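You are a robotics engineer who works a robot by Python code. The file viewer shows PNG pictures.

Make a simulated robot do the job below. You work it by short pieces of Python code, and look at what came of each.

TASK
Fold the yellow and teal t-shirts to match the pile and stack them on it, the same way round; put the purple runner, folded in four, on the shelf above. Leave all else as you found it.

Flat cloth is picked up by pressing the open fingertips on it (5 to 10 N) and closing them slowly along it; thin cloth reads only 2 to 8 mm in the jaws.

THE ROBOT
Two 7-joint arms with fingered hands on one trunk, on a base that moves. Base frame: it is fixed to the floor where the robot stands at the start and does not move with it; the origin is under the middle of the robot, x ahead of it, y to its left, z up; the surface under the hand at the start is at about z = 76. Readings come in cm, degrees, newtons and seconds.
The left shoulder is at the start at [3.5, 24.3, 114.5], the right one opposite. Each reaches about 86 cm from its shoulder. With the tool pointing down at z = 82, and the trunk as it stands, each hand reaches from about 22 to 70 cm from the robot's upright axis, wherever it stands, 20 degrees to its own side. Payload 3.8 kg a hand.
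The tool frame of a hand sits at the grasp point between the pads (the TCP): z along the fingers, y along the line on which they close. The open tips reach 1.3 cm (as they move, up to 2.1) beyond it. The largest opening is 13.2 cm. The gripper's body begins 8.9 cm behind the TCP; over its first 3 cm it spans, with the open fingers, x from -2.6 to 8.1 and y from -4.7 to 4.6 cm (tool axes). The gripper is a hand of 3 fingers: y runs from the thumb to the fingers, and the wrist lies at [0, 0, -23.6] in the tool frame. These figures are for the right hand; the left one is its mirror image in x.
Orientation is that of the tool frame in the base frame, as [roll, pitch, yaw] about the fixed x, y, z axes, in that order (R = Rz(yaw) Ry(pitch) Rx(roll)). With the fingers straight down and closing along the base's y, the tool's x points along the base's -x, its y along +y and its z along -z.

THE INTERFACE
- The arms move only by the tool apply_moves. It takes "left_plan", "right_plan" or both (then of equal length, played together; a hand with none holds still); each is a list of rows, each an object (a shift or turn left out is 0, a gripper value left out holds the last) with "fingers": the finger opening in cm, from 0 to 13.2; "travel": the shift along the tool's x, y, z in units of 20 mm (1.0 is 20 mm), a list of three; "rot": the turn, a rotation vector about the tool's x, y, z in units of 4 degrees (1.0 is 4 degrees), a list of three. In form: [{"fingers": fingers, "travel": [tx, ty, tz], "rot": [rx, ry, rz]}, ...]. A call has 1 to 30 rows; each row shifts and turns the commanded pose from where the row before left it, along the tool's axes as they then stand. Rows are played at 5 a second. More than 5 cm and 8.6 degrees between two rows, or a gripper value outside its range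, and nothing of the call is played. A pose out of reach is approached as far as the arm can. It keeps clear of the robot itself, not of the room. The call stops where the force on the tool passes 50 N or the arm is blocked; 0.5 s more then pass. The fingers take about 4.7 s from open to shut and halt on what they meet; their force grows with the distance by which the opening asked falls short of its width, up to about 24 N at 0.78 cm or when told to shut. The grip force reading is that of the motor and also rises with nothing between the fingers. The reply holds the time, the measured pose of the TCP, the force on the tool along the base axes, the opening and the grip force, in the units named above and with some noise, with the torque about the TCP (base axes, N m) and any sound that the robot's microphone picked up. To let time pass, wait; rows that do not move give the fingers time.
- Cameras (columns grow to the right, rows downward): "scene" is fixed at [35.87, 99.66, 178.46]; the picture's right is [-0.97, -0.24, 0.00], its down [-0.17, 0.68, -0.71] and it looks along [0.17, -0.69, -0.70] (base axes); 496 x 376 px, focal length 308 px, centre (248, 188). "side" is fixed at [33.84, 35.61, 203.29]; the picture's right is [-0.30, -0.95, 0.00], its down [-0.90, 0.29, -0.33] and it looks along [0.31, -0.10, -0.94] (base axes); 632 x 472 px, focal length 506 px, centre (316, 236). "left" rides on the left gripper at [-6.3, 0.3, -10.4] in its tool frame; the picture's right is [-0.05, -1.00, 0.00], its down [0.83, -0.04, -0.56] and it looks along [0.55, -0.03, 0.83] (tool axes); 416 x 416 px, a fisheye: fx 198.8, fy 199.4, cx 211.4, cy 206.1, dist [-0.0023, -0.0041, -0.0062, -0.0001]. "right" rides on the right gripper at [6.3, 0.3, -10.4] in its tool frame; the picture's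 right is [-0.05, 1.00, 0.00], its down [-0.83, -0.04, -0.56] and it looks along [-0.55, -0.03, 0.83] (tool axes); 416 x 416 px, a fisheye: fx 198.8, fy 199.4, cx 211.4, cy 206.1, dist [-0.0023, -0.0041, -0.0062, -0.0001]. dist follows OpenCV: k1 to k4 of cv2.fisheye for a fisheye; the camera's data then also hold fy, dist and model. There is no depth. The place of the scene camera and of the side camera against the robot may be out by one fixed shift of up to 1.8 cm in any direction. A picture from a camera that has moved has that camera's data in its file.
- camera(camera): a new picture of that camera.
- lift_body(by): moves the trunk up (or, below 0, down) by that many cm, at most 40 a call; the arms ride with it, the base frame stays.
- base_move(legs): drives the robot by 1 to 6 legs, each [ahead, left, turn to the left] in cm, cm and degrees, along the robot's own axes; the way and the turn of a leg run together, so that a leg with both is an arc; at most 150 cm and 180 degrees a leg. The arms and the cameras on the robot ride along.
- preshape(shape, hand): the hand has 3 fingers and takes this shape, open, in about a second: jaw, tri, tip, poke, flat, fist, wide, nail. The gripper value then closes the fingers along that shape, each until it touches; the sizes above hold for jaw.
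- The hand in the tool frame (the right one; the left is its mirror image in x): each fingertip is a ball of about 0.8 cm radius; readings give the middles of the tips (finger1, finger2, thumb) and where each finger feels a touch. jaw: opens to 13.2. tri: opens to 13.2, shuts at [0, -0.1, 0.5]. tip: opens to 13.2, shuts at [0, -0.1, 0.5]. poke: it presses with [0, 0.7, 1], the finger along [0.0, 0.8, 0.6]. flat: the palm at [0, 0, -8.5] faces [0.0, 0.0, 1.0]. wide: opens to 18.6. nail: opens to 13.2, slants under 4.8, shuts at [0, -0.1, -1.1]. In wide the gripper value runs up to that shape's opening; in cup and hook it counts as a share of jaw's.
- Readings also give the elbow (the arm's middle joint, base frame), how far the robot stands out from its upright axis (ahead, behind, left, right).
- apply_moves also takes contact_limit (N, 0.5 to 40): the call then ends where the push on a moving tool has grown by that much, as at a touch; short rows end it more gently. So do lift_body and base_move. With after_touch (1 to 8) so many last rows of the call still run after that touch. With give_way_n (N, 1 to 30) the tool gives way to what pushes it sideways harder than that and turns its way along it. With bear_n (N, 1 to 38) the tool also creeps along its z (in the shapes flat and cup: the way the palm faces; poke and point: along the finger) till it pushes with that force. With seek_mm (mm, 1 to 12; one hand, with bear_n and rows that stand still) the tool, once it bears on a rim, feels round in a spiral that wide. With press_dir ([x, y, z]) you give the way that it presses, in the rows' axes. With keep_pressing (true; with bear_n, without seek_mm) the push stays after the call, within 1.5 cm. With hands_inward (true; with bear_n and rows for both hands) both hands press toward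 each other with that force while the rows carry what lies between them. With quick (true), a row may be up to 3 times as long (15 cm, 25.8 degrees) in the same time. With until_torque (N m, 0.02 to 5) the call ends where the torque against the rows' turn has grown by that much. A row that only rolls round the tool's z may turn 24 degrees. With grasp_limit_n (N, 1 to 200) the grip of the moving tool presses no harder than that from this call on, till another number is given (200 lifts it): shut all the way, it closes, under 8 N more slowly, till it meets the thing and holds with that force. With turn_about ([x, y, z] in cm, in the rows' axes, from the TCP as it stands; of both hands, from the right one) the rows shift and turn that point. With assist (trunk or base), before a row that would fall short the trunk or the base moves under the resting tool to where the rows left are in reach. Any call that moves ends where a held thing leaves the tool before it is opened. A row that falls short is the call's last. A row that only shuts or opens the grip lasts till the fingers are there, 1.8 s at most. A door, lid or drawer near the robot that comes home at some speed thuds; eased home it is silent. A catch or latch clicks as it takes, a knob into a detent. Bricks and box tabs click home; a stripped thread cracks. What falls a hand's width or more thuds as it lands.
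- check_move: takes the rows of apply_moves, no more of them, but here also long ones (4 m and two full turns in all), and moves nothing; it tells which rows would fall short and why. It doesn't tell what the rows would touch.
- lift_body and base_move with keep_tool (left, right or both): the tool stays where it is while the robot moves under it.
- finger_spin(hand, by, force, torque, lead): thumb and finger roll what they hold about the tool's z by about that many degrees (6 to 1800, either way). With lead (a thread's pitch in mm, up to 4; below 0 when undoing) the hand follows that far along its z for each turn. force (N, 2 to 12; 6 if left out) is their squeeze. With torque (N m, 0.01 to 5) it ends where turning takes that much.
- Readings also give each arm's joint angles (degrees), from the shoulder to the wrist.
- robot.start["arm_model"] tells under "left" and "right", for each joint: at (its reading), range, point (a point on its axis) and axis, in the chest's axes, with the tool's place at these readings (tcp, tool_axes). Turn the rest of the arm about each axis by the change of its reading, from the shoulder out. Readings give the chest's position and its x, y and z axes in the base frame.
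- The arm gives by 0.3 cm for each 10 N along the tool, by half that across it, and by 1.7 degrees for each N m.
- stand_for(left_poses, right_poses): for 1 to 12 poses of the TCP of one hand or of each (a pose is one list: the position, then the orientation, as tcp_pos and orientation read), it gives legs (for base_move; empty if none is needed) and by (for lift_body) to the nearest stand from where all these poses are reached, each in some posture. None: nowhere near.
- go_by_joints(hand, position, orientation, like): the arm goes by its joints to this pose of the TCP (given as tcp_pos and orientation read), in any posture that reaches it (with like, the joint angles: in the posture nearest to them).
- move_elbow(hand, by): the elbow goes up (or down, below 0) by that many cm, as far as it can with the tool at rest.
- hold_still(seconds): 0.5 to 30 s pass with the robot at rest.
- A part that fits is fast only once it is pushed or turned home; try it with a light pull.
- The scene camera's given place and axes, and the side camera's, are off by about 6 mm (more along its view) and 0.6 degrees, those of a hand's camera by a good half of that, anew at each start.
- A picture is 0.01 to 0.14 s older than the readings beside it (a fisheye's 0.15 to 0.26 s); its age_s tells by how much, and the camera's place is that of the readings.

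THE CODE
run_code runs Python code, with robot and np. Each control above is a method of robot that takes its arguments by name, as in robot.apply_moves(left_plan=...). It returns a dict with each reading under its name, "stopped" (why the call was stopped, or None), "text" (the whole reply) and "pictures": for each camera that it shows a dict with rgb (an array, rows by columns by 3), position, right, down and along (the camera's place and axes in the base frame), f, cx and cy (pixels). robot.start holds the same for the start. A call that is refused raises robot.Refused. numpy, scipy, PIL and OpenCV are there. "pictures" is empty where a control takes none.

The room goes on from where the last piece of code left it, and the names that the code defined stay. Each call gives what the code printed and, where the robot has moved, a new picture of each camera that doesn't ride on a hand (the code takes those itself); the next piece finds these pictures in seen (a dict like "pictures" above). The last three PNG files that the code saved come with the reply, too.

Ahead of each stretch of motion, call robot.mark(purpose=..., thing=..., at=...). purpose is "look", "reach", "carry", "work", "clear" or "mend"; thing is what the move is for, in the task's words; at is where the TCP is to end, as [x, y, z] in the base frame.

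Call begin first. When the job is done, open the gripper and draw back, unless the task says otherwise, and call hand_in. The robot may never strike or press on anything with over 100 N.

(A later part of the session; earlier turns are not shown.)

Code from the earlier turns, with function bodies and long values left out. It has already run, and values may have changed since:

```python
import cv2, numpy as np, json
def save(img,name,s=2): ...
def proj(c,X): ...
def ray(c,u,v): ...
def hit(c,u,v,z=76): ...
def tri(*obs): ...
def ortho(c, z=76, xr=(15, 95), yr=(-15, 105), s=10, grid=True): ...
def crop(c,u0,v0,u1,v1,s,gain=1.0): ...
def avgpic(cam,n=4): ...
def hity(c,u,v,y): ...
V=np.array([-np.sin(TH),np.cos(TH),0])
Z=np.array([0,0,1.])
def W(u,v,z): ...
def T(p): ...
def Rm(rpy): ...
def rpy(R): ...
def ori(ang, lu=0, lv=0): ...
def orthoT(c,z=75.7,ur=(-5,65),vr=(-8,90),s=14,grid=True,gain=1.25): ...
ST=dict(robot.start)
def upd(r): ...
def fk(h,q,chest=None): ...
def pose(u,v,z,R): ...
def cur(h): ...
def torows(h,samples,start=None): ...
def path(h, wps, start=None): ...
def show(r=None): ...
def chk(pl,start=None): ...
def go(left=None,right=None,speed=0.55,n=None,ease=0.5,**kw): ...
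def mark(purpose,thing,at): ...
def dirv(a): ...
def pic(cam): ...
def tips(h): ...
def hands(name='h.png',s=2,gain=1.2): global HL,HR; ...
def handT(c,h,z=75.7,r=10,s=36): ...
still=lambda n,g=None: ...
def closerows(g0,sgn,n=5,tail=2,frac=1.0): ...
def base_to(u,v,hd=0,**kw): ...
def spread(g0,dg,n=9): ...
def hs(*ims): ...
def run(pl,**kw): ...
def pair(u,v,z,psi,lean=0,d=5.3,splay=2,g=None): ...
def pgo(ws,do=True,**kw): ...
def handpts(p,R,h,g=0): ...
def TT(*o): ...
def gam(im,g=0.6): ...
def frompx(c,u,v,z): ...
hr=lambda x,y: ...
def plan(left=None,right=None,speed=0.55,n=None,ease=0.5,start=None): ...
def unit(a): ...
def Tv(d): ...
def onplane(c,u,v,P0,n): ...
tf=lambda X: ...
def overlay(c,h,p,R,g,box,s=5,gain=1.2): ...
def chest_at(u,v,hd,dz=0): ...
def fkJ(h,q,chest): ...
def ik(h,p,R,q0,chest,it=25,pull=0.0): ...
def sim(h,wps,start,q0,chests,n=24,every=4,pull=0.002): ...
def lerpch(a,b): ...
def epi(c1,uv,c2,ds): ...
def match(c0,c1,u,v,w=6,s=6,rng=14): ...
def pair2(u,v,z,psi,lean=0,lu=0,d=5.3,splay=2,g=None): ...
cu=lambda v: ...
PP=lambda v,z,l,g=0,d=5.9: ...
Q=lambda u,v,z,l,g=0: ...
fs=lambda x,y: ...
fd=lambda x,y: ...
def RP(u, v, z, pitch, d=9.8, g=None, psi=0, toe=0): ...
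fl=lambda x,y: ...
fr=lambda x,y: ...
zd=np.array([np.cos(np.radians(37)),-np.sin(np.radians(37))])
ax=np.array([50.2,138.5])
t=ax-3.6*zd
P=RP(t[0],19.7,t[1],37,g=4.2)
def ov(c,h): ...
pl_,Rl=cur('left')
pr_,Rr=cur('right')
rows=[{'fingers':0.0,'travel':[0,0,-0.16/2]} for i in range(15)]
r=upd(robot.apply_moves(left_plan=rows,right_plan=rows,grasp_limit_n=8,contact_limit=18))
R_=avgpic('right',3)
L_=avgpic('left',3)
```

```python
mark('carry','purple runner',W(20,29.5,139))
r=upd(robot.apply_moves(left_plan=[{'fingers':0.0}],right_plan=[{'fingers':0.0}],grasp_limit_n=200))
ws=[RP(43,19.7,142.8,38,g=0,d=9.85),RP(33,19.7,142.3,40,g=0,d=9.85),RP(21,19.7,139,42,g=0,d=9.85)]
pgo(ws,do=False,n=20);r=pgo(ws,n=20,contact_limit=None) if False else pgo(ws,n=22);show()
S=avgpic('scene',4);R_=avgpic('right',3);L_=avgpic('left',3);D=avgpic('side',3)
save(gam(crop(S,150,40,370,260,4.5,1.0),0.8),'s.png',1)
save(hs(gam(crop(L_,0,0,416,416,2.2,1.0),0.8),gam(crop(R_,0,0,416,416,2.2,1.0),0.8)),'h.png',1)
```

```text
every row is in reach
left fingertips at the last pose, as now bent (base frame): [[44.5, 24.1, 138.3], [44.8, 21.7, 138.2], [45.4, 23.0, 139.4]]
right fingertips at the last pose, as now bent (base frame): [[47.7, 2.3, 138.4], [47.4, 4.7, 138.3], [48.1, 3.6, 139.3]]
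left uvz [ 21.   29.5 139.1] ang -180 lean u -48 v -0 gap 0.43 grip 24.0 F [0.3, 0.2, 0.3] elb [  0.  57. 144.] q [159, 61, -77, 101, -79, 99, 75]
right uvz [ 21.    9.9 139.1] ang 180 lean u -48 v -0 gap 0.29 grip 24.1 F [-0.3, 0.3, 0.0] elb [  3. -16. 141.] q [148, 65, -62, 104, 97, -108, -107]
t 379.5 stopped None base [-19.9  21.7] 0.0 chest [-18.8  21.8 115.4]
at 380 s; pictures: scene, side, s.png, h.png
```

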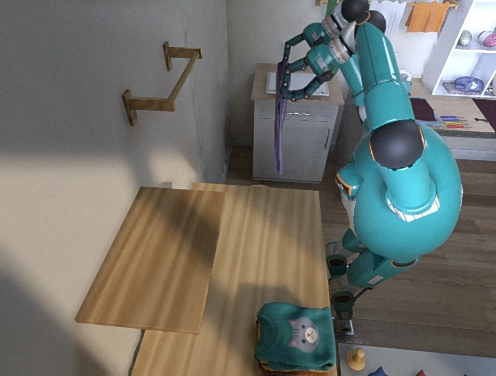

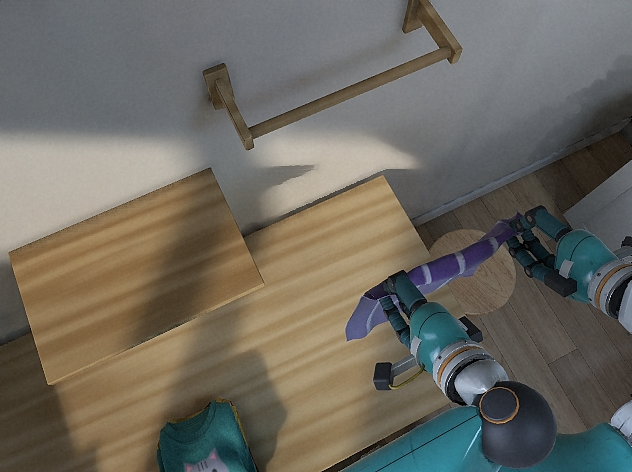

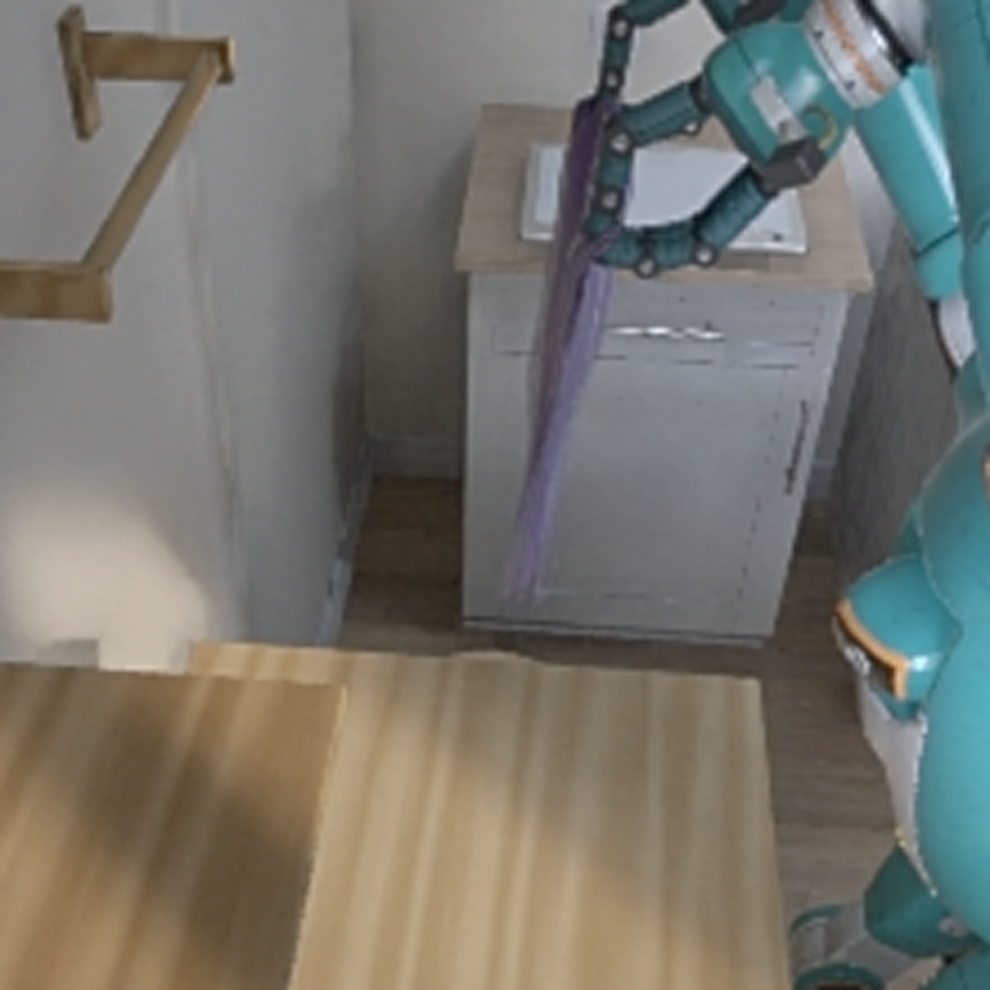

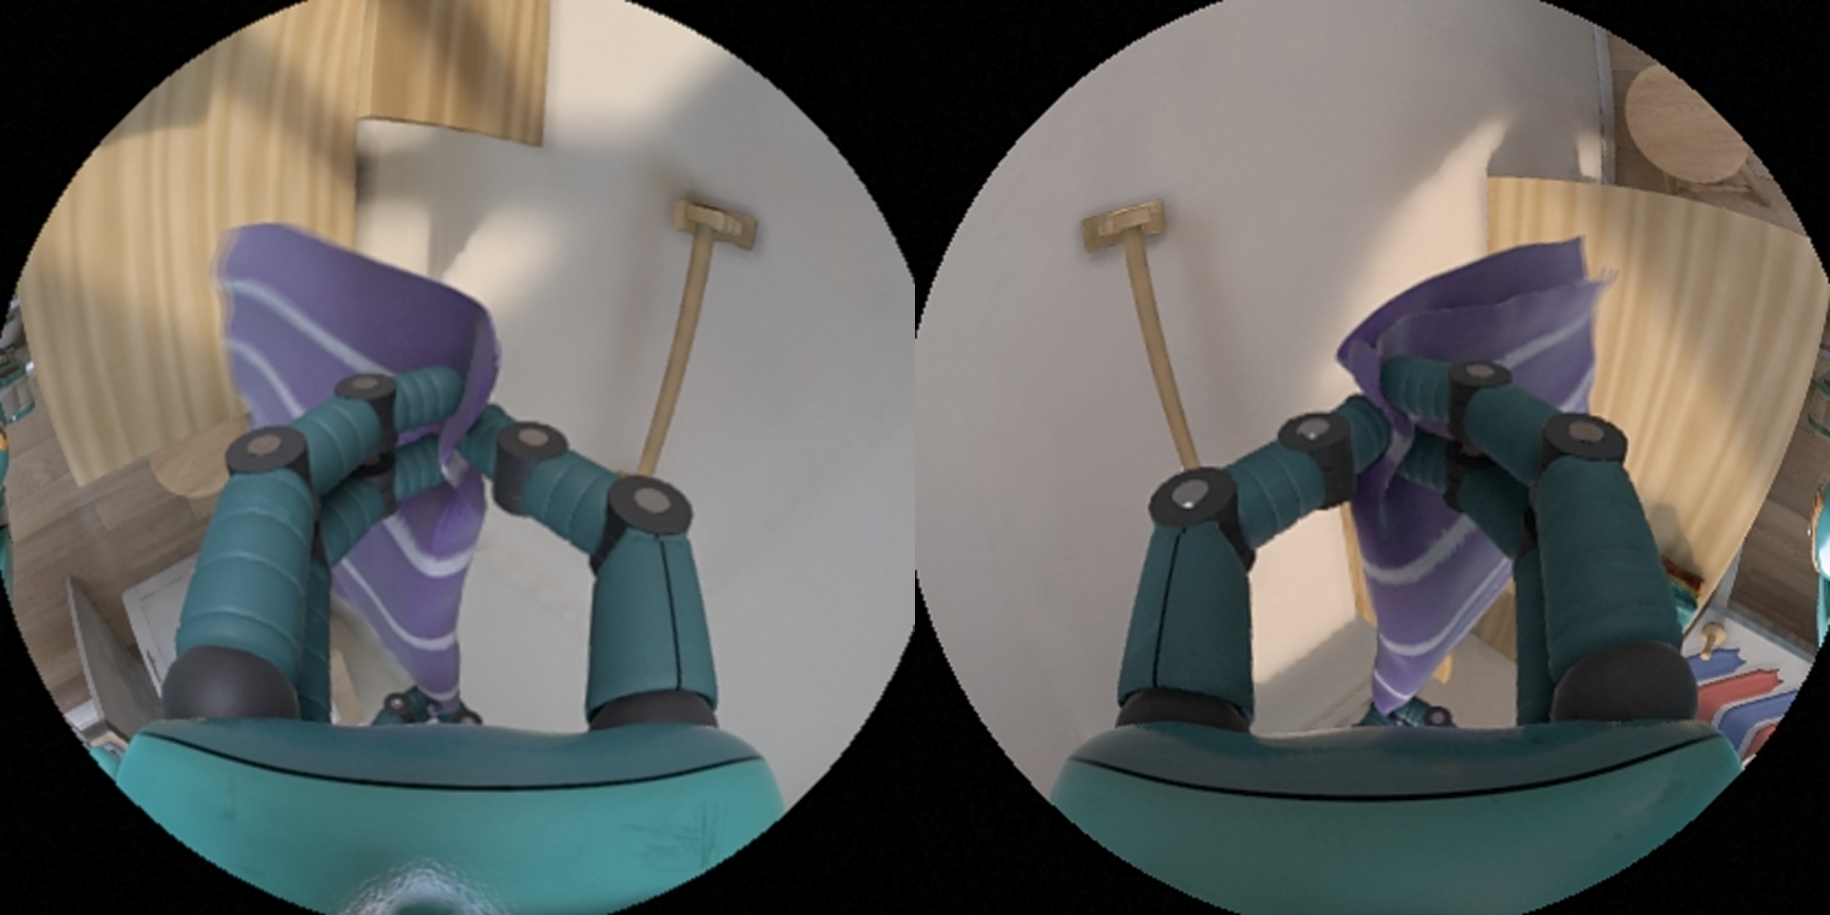

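```python
S=avgpic('scene',4);R_=avgpic('right',3);L_=avgpic('left',3);D=avgpic('side',3)
save(hs(gam(crop(S,255,110,305,190,10,1.0),0.8),gam(crop(D,335,270,415,350,10,1.0),0.8)),'s.png',1)
save(hs(gam(crop(L_,80,85,160,165,10,1.0),0.8),gam(crop(R_,260,90,340,170,10,1.0),0.8)),'h.png',1)
```

```text
at 382 s; pictures: s.png, h.png
```

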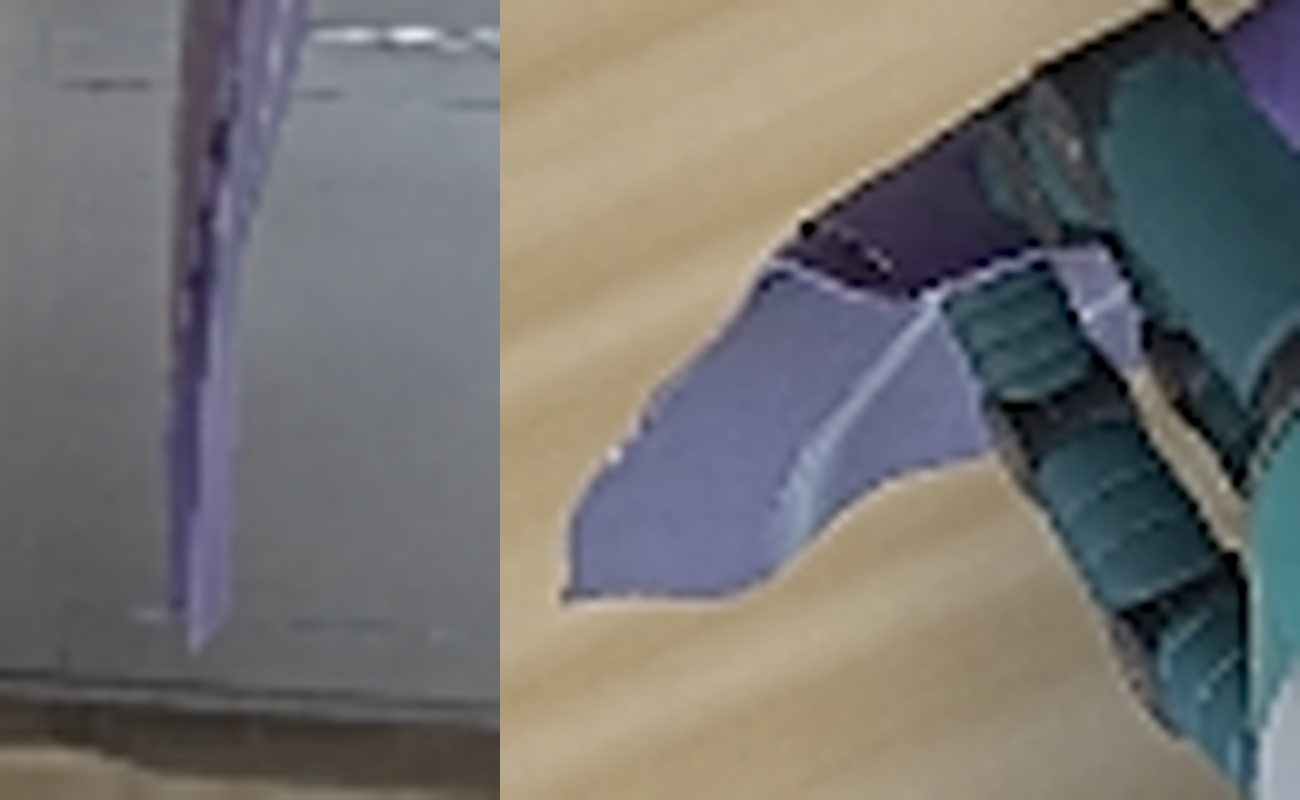

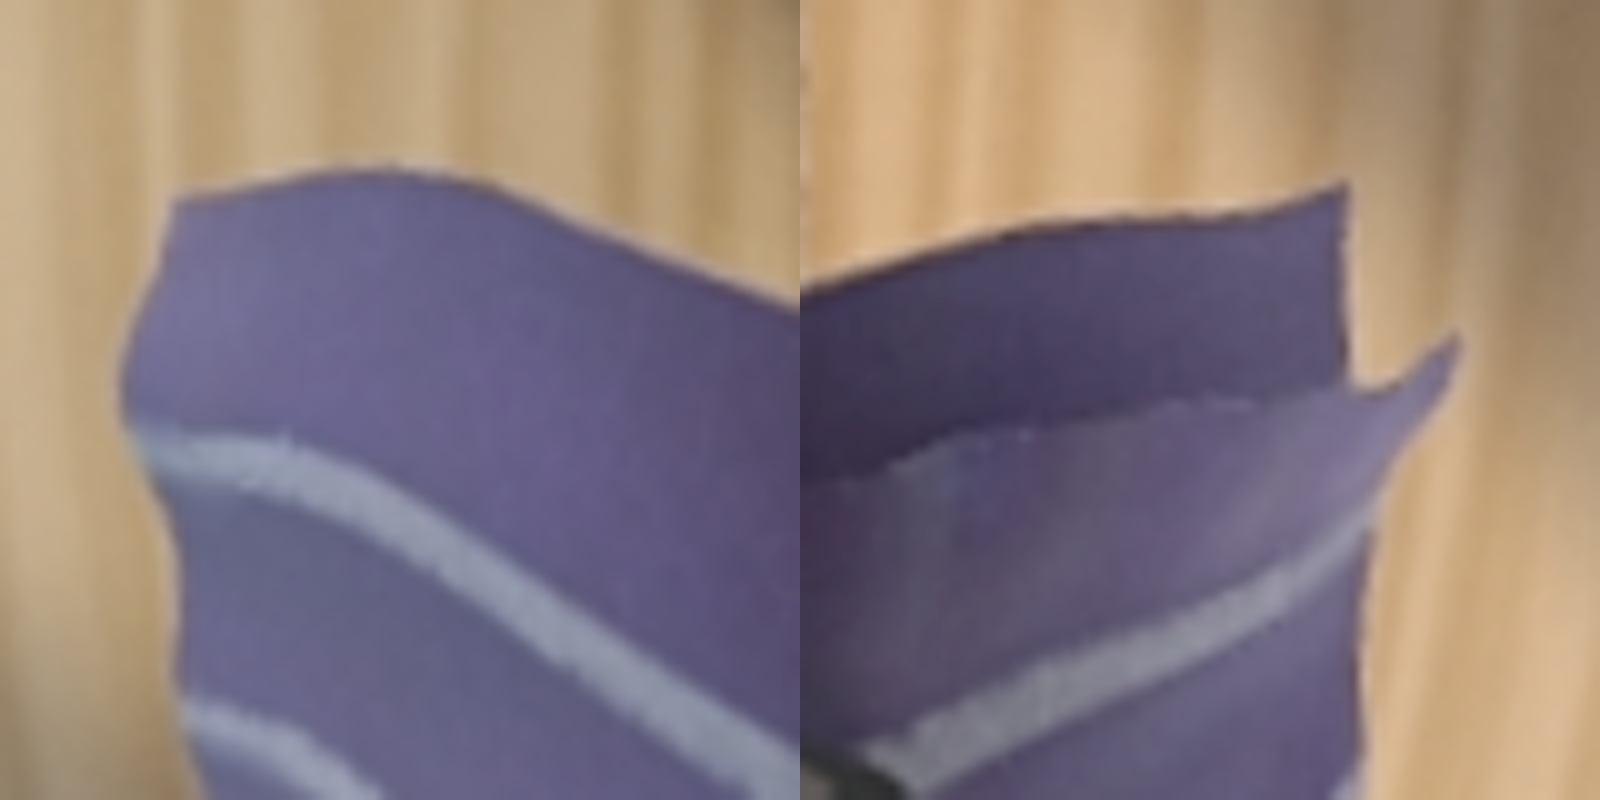

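```python
print('front L',TT((S,274,175),(D,341.2,329.5)),TT((L_,97,104.8),(S,274,175)),TT((L_,97,104.8),(D,341.2,329.5)))
for z in (108,109,110,111):
    print(z,'front L',T(onplane(L_,97,104.8,W(0,0,z),Z)).round(1),'front R',T(onplane(R_,325.7,123,W(0,0,z),Z)).round(1),'front R (no curl)',T(onplane(R_,320,129,W(0,0,z),Z)).round(1),'back R',T(onplane(R_,314.3,108,W(0,0,z),Z)).round(1))
def orthoVZ(c,u,vr,zr,s=20,g=0.8):
    vs=np.arange(vr[1],vr[0],-1/s);zs=np.arange(zr[1],zr[0],-1/s);Vv,Zz=np.meshgrid(vs,zs)
    Wd=W(u,0,0)+Vv[...,None]*V+Zz[...,None]*Z;uv=proj(c,Wd).astype(np.float32)
    im=gam(cv2.remap(c['rgb'].astype(np.uint8),uv[...,0],uv[...,1],cv2.INTER_CUBIC),g).copy()
    for v in range(int(np.ceil(vr[0]/5)*5),int(vr[1])+1,5):
        q=int((vr[1]-v)*s);cv2.line(im,(q,0),(q,im.shape[0]),(255,255,255),1);cv2.putText(im,str(v),(q,12),0,.45,(255,255,0),1)
    for z in range(int(np.ceil(zr[0]/5)*5),int(zr[1])+1,5):
        q=int((zr[1]-z)*s);cv2.line(im,(0,q),(im.shape[1],q),(255,255,255),1);cv2.putText(im,str(z),(0,q),0,.45,(255,255,0),1)
    return im
save(hs(orthoVZ(L_,21.5,(0,38),(104,142)),orthoVZ(R_,21.5,(0,38),(104,142))),'o.png',1)
```

```text
front L (array([ 22.4,  33.7, 113.2]), [0.0, 0.0]) (array([ 22.4,  34.5, 113.9]), [0.04, 0.04]) (array([ 21.9,  34.4, 116.2]), [0.29, 0.29])
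108 front L [ 24.1  34.2 108. ] front R [ 23.8   8.8 108. ] front R (no curl) [ 24.9  10.2 108. ] back R [ 26.4   6.4 108. ]
109 front L [ 23.8  34.3 109. ] front R [ 23.6   8.7 109. ] front R (no curl) [ 24.5  10.  109. ] back R [ 26.    6.3 109. ]
110 front L [ 23.6  34.3 110. ] front R [ 23.3   8.5 110. ] front R (no curl) [ 24.2   9.9 110. ] back R [ 25.7   6.3 110. ]
111 front L [ 23.3  34.4 111. ] front R [ 23.    8.4 111. ] front R (no curl) [ 23.9   9.7 111. ] back R [ 25.3   6.2 111. ]
at 382 s; pictures: o.png
```

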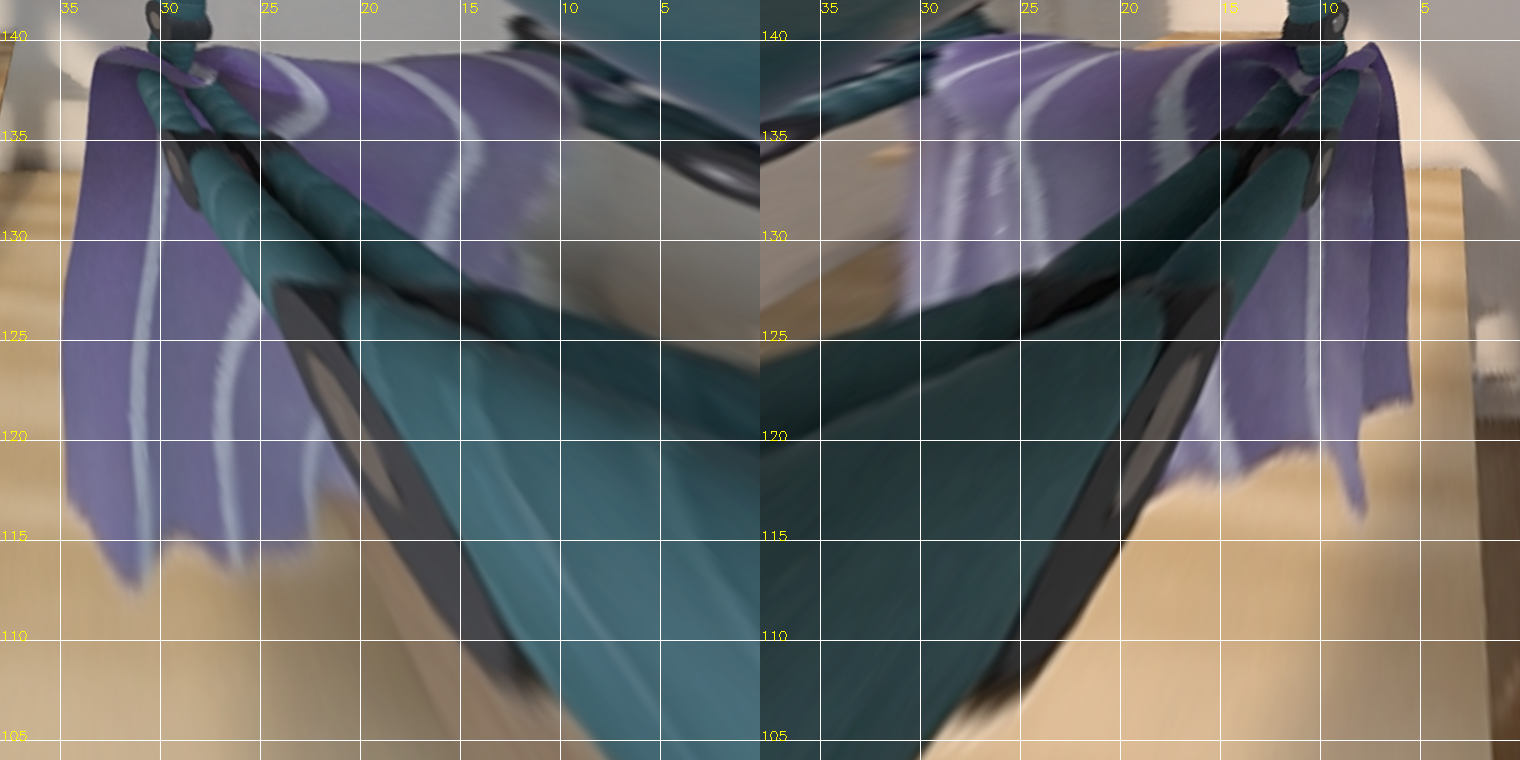

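```python
ch=chest_at(-19.5,39,13)
qs={h:np.array(ST[h+'_joint angles'],float) for h in ('left','right')}
G=lambda u,z,pitch,v=60.5,g=0,psi=0:RP(u,v,z,pitch,d=9.85,g=g,psi=psi)
ws=[G(27,136,35,v=56,psi=4),G(33,135,30),G(47,134.8,25),G(56,125.8,25),G(50,121.5,38),G(44.5,117.5,50),G(41.5,115,58)]
for i,h in enumerate(('left','right')):
    out=fkJ(h,qs[h],ch);print(h,T(out[0]).round(1))
    sim(h,[w[i] for w in ws],(out[0],out[1]),qs[h],ch,n=36,every=3)
```

```text
left [ 18.7  55.6 138.7]
  l 2 [ 22.  60. 137.] [153, 69, -76, 106, -84, 93, 68] err 0.0 0 elb [ -8.  82. 141.] wr [  4.  58. 152.]
  l 5 [ 25.  65. 136.] [147, 75, -76, 107, -89, 84, 60] err 0.0 0 elb [ -9.  86. 138.] wr [  6.  63. 150.]
  l 8 [ 29.  68. 135.] [141, 79, -77, 105, -93, 75, 51] err 0.0 0 elb [ -9.  88. 135.] wr [  9.  68. 148.]
  l 11 [ 34.  70. 135.] [136, 78, -78, 99, -96, 66, 45] err 0.0 0 elb [ -8.  88. 134.] wr [ 14.  70. 147.]
  l 14 [ 40.  71. 135.] [133, 71, -79, 89, -99, 61, 42] err 0.0 0 elb [ -4.  86. 134.] wr [ 19.  71. 146.]
  l 17 [ 46.  70. 135.] [131, 63, -80, 76, -101, 56, 38] err 0.0 0 elb [ -0.  83. 133.] wr [ 24.  70. 145.]
  l 20 [ 51.  70. 133.] [128, 55, -80, 64, -100, 51, 33] err 0.0 0 elb [  3.  80. 132.] wr [ 29.  70. 143.]
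  l 23 [ 55.  70. 128.] [123, 49, -81, 55, -100, 45, 30] err 0.0 0 elb [  6.  78. 130.] wr [ 34.  70. 138.]
  l 26 [ 55.  70. 124.] [121, 49, -82, 56, -99, 47, 30] err 0.0 0 elb [  6.  78. 129.] wr [ 34.  70. 136.]
  l 29 [ 50.  70. 121.] [122, 55, -83, 68, -96, 56, 33] err 0.0 0 elb [  4.  81. 129.] wr [ 31.  70. 136.]
  l 32 [ 45.  70. 118.] [123, 59, -84, 75, -91, 64, 34] err 0.0 0 elb [  3.  83. 130.] wr [ 29.  70. 136.]
  l 35 [ 42.  70. 115.] [122, 60, -85, 77, -85, 71, 33] err 0.0 0 elb [  2.  83. 130.] wr [ 29.  70. 135.]
right [ 23.   36.5 138.7]
  r 2 [ 25.  42. 137.] [149, 57, -68, 103, 90, -105, -100] err 0.0 0 elb [ 12.  11. 141.] wr [  7.  39. 152.]
  r 5 [ 27.  46. 136.] [150, 49, -74, 98, 83, -103, -95] err 0.0 0 elb [ 12.  16. 142.] wr [  8.  44. 150.]
  r 8 [ 31.  50. 135.] [149, 42, -79, 89, 76, -100, -94] err 0.0 0 elb [ 13.  20. 141.] wr [ 11.  49. 148.]
  r 11 [ 36.  51. 135.] [147, 39, -83, 83, 71, -95, -97] err 0.0 0 elb [ 14.  22. 140.] wr [ 15.  51. 146.]
  r 14 [ 42.  51. 135.] [144, 38, -85, 75, 67, -88, -102] err 0.0 0 elb [ 15.  22. 139.] wr [ 21.  51. 146.]
  r 17 [ 47.  51. 135.] [141, 36, -87, 66, 64, -82, -107] err 0.0 0 elb [ 16.  23. 137.] wr [ 26.  51. 145.]
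  r 20 [ 52.  51. 132.] [137, 33, -88, 57, 62, -75, -110] err 0.0 0 elb [ 17.  25. 135.] wr [ 30.  51. 142.]
  r 23 [ 56.  51. 127.] [132, 31, -90, 53, 60, -69, -109] err 0.0 0 elb [ 19.  26. 132.] wr [ 34.  51. 137.]
  r 26 [ 54.  51. 124.] [131, 32, -90, 56, 63, -72, -109] err 0.0 0 elb [ 19.  25. 131.] wr [ 34.  51. 136.]
  r 29 [ 49.  51. 121.] [131, 35, -87, 66, 70, -79, -106] err 0.0 0 elb [ 19.  24. 132.] wr [ 31.  51. 136.]
  r 32 [ 45.  51. 118.] [130, 36, -85, 70, 77, -84, -104] err 0.0 0 elb [ 19.  23. 132.] wr [ 29.  51. 136.]
  r 35 [ 41.  51. 115.] [128, 36, -83, 72, 84, -88, -104] err 0.0 0 elb [ 20.  22. 131.] wr [ 29.  51. 135.]
at 382 s; pictures: none, as the robot has not moved
```

```python
mark('carry','purple runner',W(46,70.3,134.8))
r=base_to(-19.8,38.8,13)
ws=[G(25.5,136.3,36,v=56,psi=4),G(31,135,31,v=60.2),G(38,134.8,28),G(45.5,134.8,25)]
pgo(ws,do=False,n=24);r=pgo(ws,n=24);show()
S=avgpic('scene',4);R_=avgpic('right',3);L_=avgpic('left',3);D=avgpic('side',3)
save(hs(gam(crop(S,60,120,280,350,4,1.0),0.8),gam(crop(D,0,150,280,400,920/250,1.0),0.8)),'s.png',1)
save(hs(gam(crop(L_,0,0,416,416,2.2,1.0),0.8),gam(crop(R_,0,0,416,416,2.2,1.0),0.8)),'h.png',1)
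```

```text
leg [ 2. 17. 13.] None
every row is in reach
left fingertips at the last pose, as now bent (base frame): [[63.0, 68.0, 134.0], [63.3, 65.6, 133.9], [63.5, 66.8, 135.2]]
right fingertips at the last pose, as now bent (base frame): [[66.2, 46.1, 134.1], [65.9, 48.5, 134.0], [66.4, 47.4, 135.1]]
left uvz [ 45.5  70.3 134.8] ang -180 lean u -65 v -0 gap 0.43 grip 23.8 F [-0.1, 0.2, 0.9] elb [ -1.  83. 134.] q [131, 62, -81, 76, -101, 55, 39]
right uvz [ 45.6  50.6 134.8] ang 180 lean u -65 v -0 gap 0.29 grip 23.8 F [-0.4, 0.1, 0.0] elb [ 16.  23. 137.] q [140, 37, -83, 70, 61, -85, -106]
t 389.9 stopped None base [-19.7  39. ] 13.6 chest [-18.8  39.2 115.4]
at 391 s; pictures: scene, side, s.png, h.png
```

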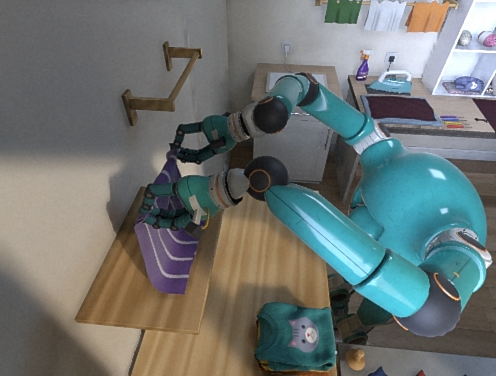

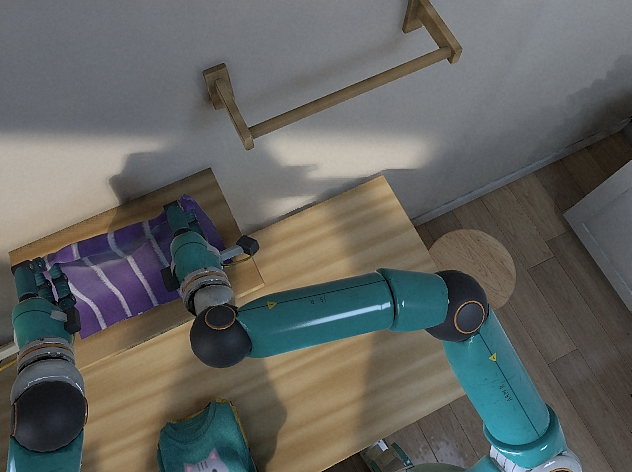

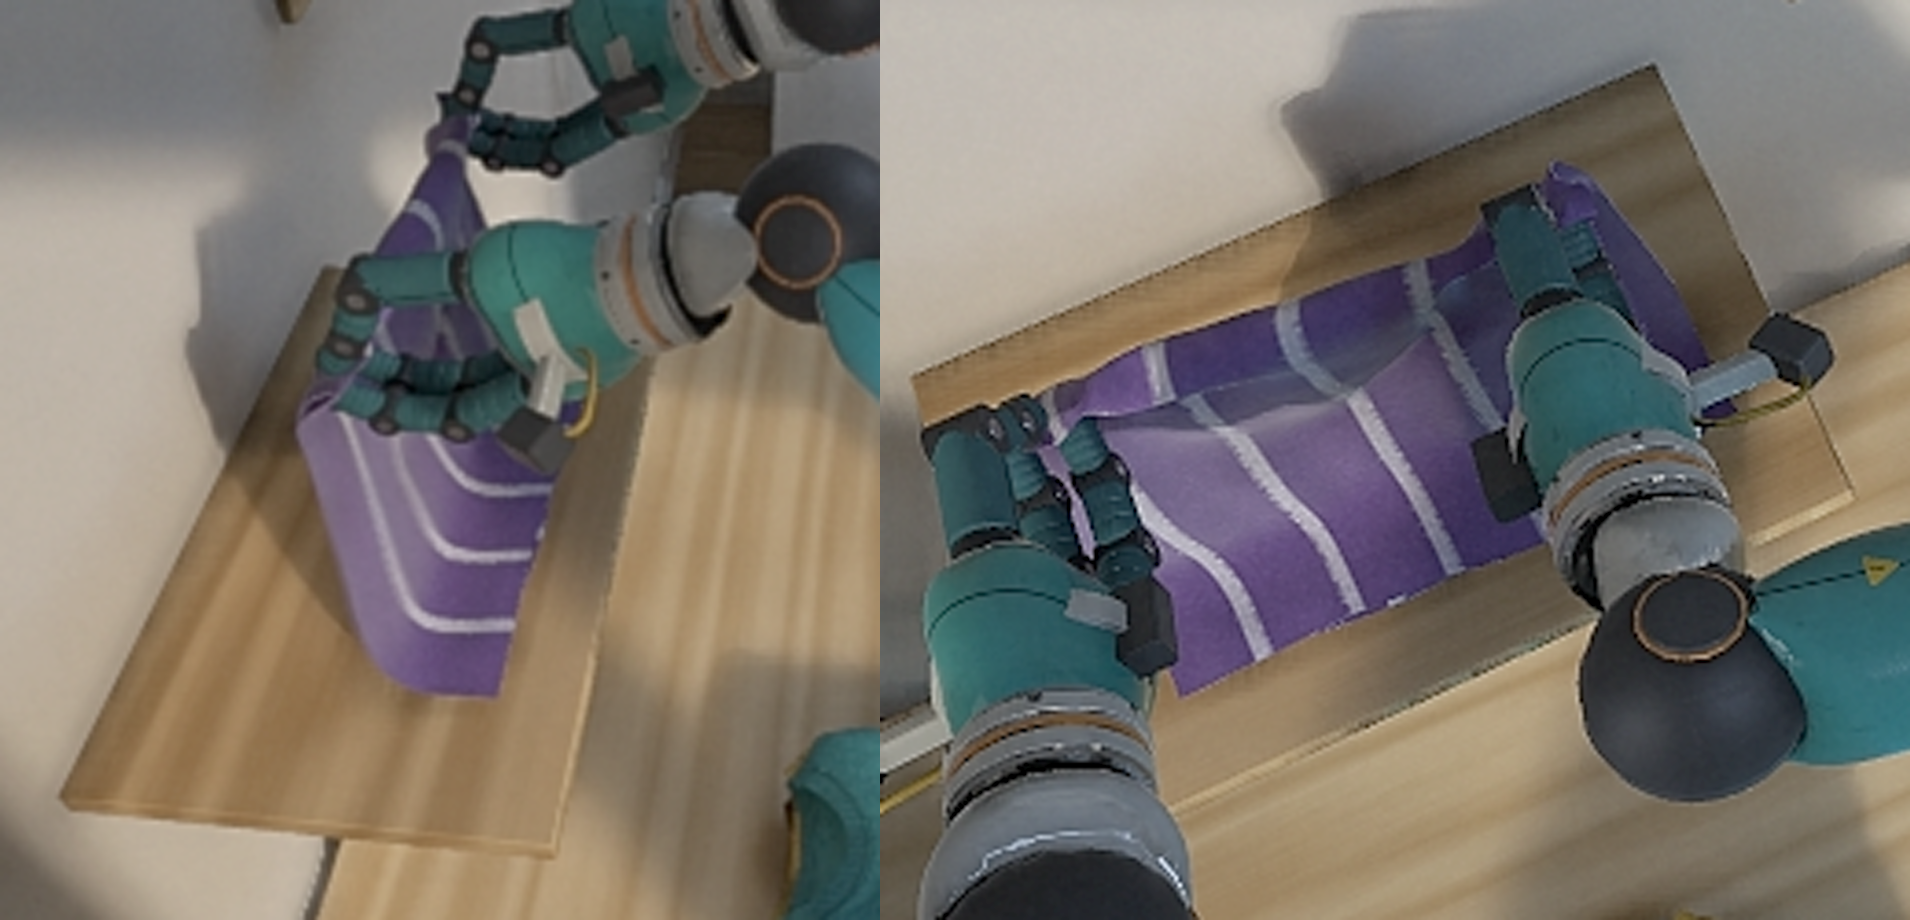

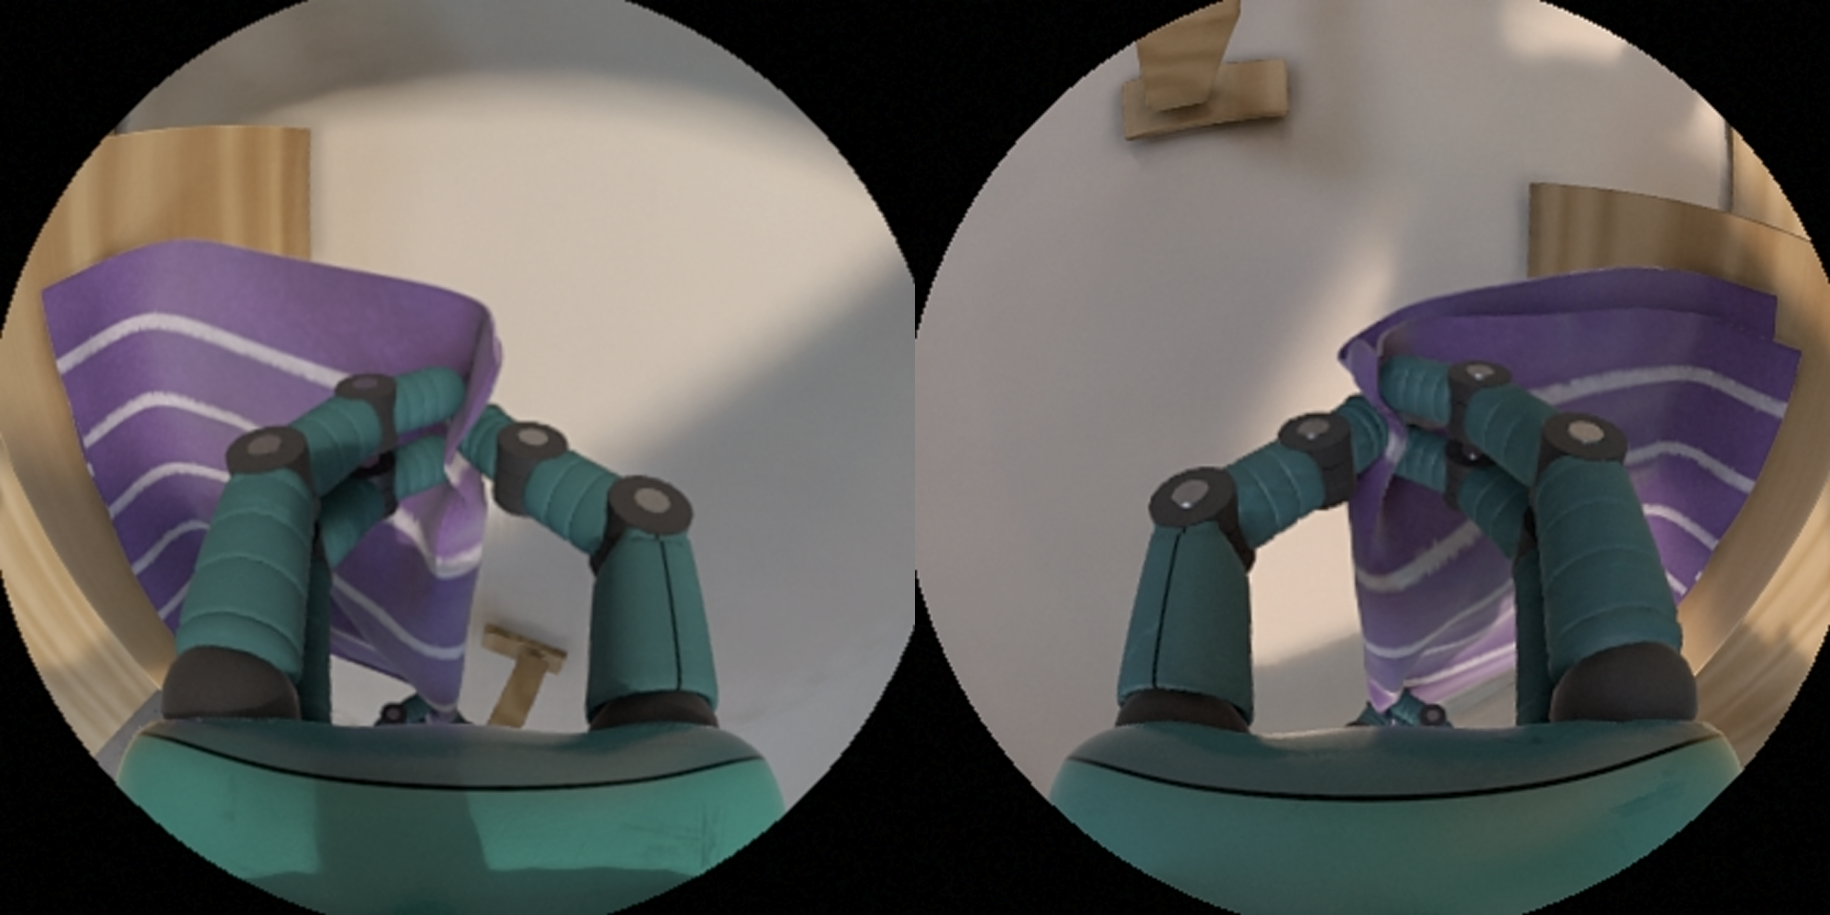

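```python
save(hs(orthoT(L_,113.1,(32,64),(40,86),18,gain=1.2),orthoT(R_,113.1,(32,64),(40,86),18,gain=1.2)),'p.png',1)
save(hs(orthoT(S,113.1,(32,64),(40,86),18,gain=1.2),orthoT(D,113.1,(32,64),(40,86),18,gain=1.2)),'o.png',1)
print('front L corner',TT((L_,*fl(42,291)),(D,81.3,339)),TT((L_,*fl(42,291)),(S,184.5,293.5)))
```

```text
front L corner (array([ 40.6,  75.3, 114. ]), [0.05, 0.05]) (array([ 40.9,  75.2, 112.6]), [0.03, 0.03])
at 391 s; pictures: p.png, o.png
```

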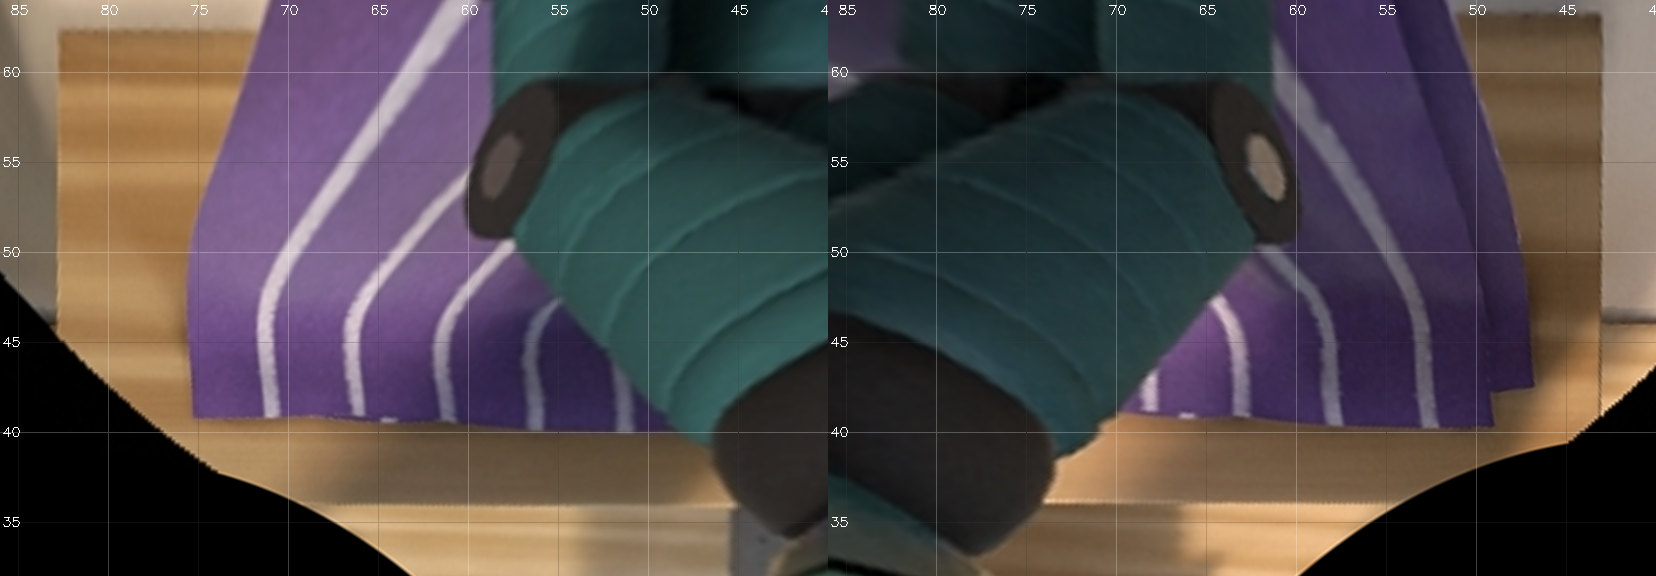

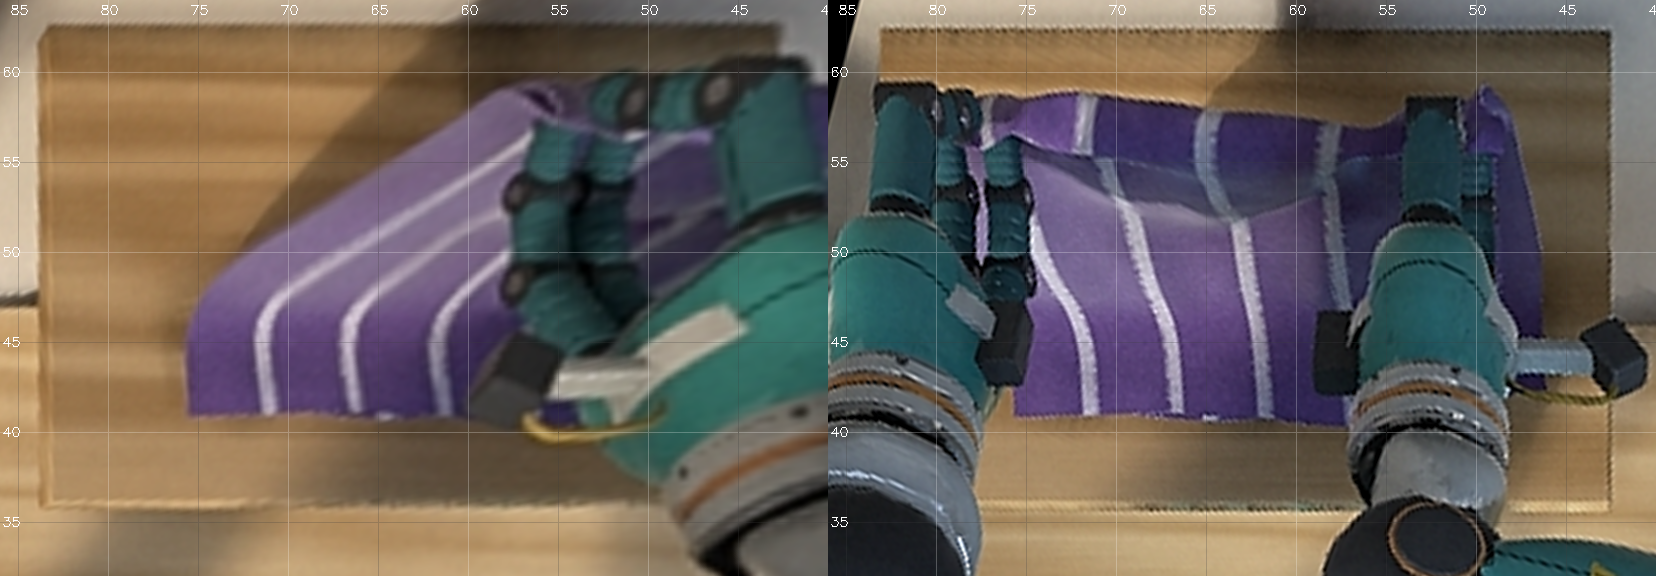

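```python
mark('work','purple runner',W(42.8,70.7,115.3))
ws=[G(50,130.3,25,v=60.6),G(54.2,125.8,26,v=60.7)]
pl1=plan([w[0] for w in ws],[w[1] for w in ws],n=9);chk(pl1);r=run(pl1)
ws=[G(52,124.4,32,v=60.8),G(47.8,121.3,43,v=60.9),G(44.6,118,52,v=60.9),G(43.6,116.3,56,v=60.9)]
pgo(ws,do=False,n=13);r=pgo(ws,n=13);show()
S=avgpic('scene',4);R_=avgpic('right',3);L_=avgpic('left',3);D=avgpic('side',3)
save(hs(gam(crop(S,60,150,280,350,4.5,1.0),0.8),gam(crop(D,0,150,280,400,900/250,1.0),0.8)),'s.png',1)
save(hs(gam(crop(L_,0,0,416,416,2.2,1.0),0.8),gam(crop(R_,0,0,416,416,2.2,1.0),0.8)),'h.png',1)
save(hs(orthoT(L_,113.3,(32,64),(40,86),18,gain=1.2),orthoT(R_,113.3,(32,64),(40,86),18,gain=1.2)),'p.png',1)
```

```text
every row is in reach
left fingertips at the last pose, as now bent (base frame): [[71.6, 69.4, 125.0], [71.8, 67.0, 124.8], [72.1, 68.3, 126.3]]
right fingertips at the last pose, as now bent (base frame): [[74.7, 47.6, 125.1], [74.4, 50.0, 125.1], [74.9, 48.8, 126.1]]
every row is in reach
left fingertips at the last pose, as now bent (base frame): [[60.6, 68.1, 115.6], [60.8, 65.7, 115.5], [61.7, 67.0, 116.5]]
right fingertips at the last pose, as now bent (base frame): [[63.8, 46.2, 115.7], [63.5, 48.6, 115.6], [64.5, 47.5, 116.4]]
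left uvz [ 43.5  70.8 116.3] ang -180 lean u -34 v -0 gap 0.43 grip 23.4 F [0.0, -0.1, 0.8] elb [  3.  82. 130.] q [122, 56, -84, 70, -85, 70, 29]
right uvz [ 43.6  51.1 116.3] ang 180 lean u -34 v -0 gap 0.29 grip 23.9 F [-0.1, 0.3, 0.3] elb [ 20.  24. 130.] q [126, 34, -78, 67, 78, -90, -108]
t 395.9 stopped None base [-19.7  39. ] 13.6 chest [-18.8  39.2 115.3]
at 396 s; pictures: scene, side, s.png, h.png, p.png
```

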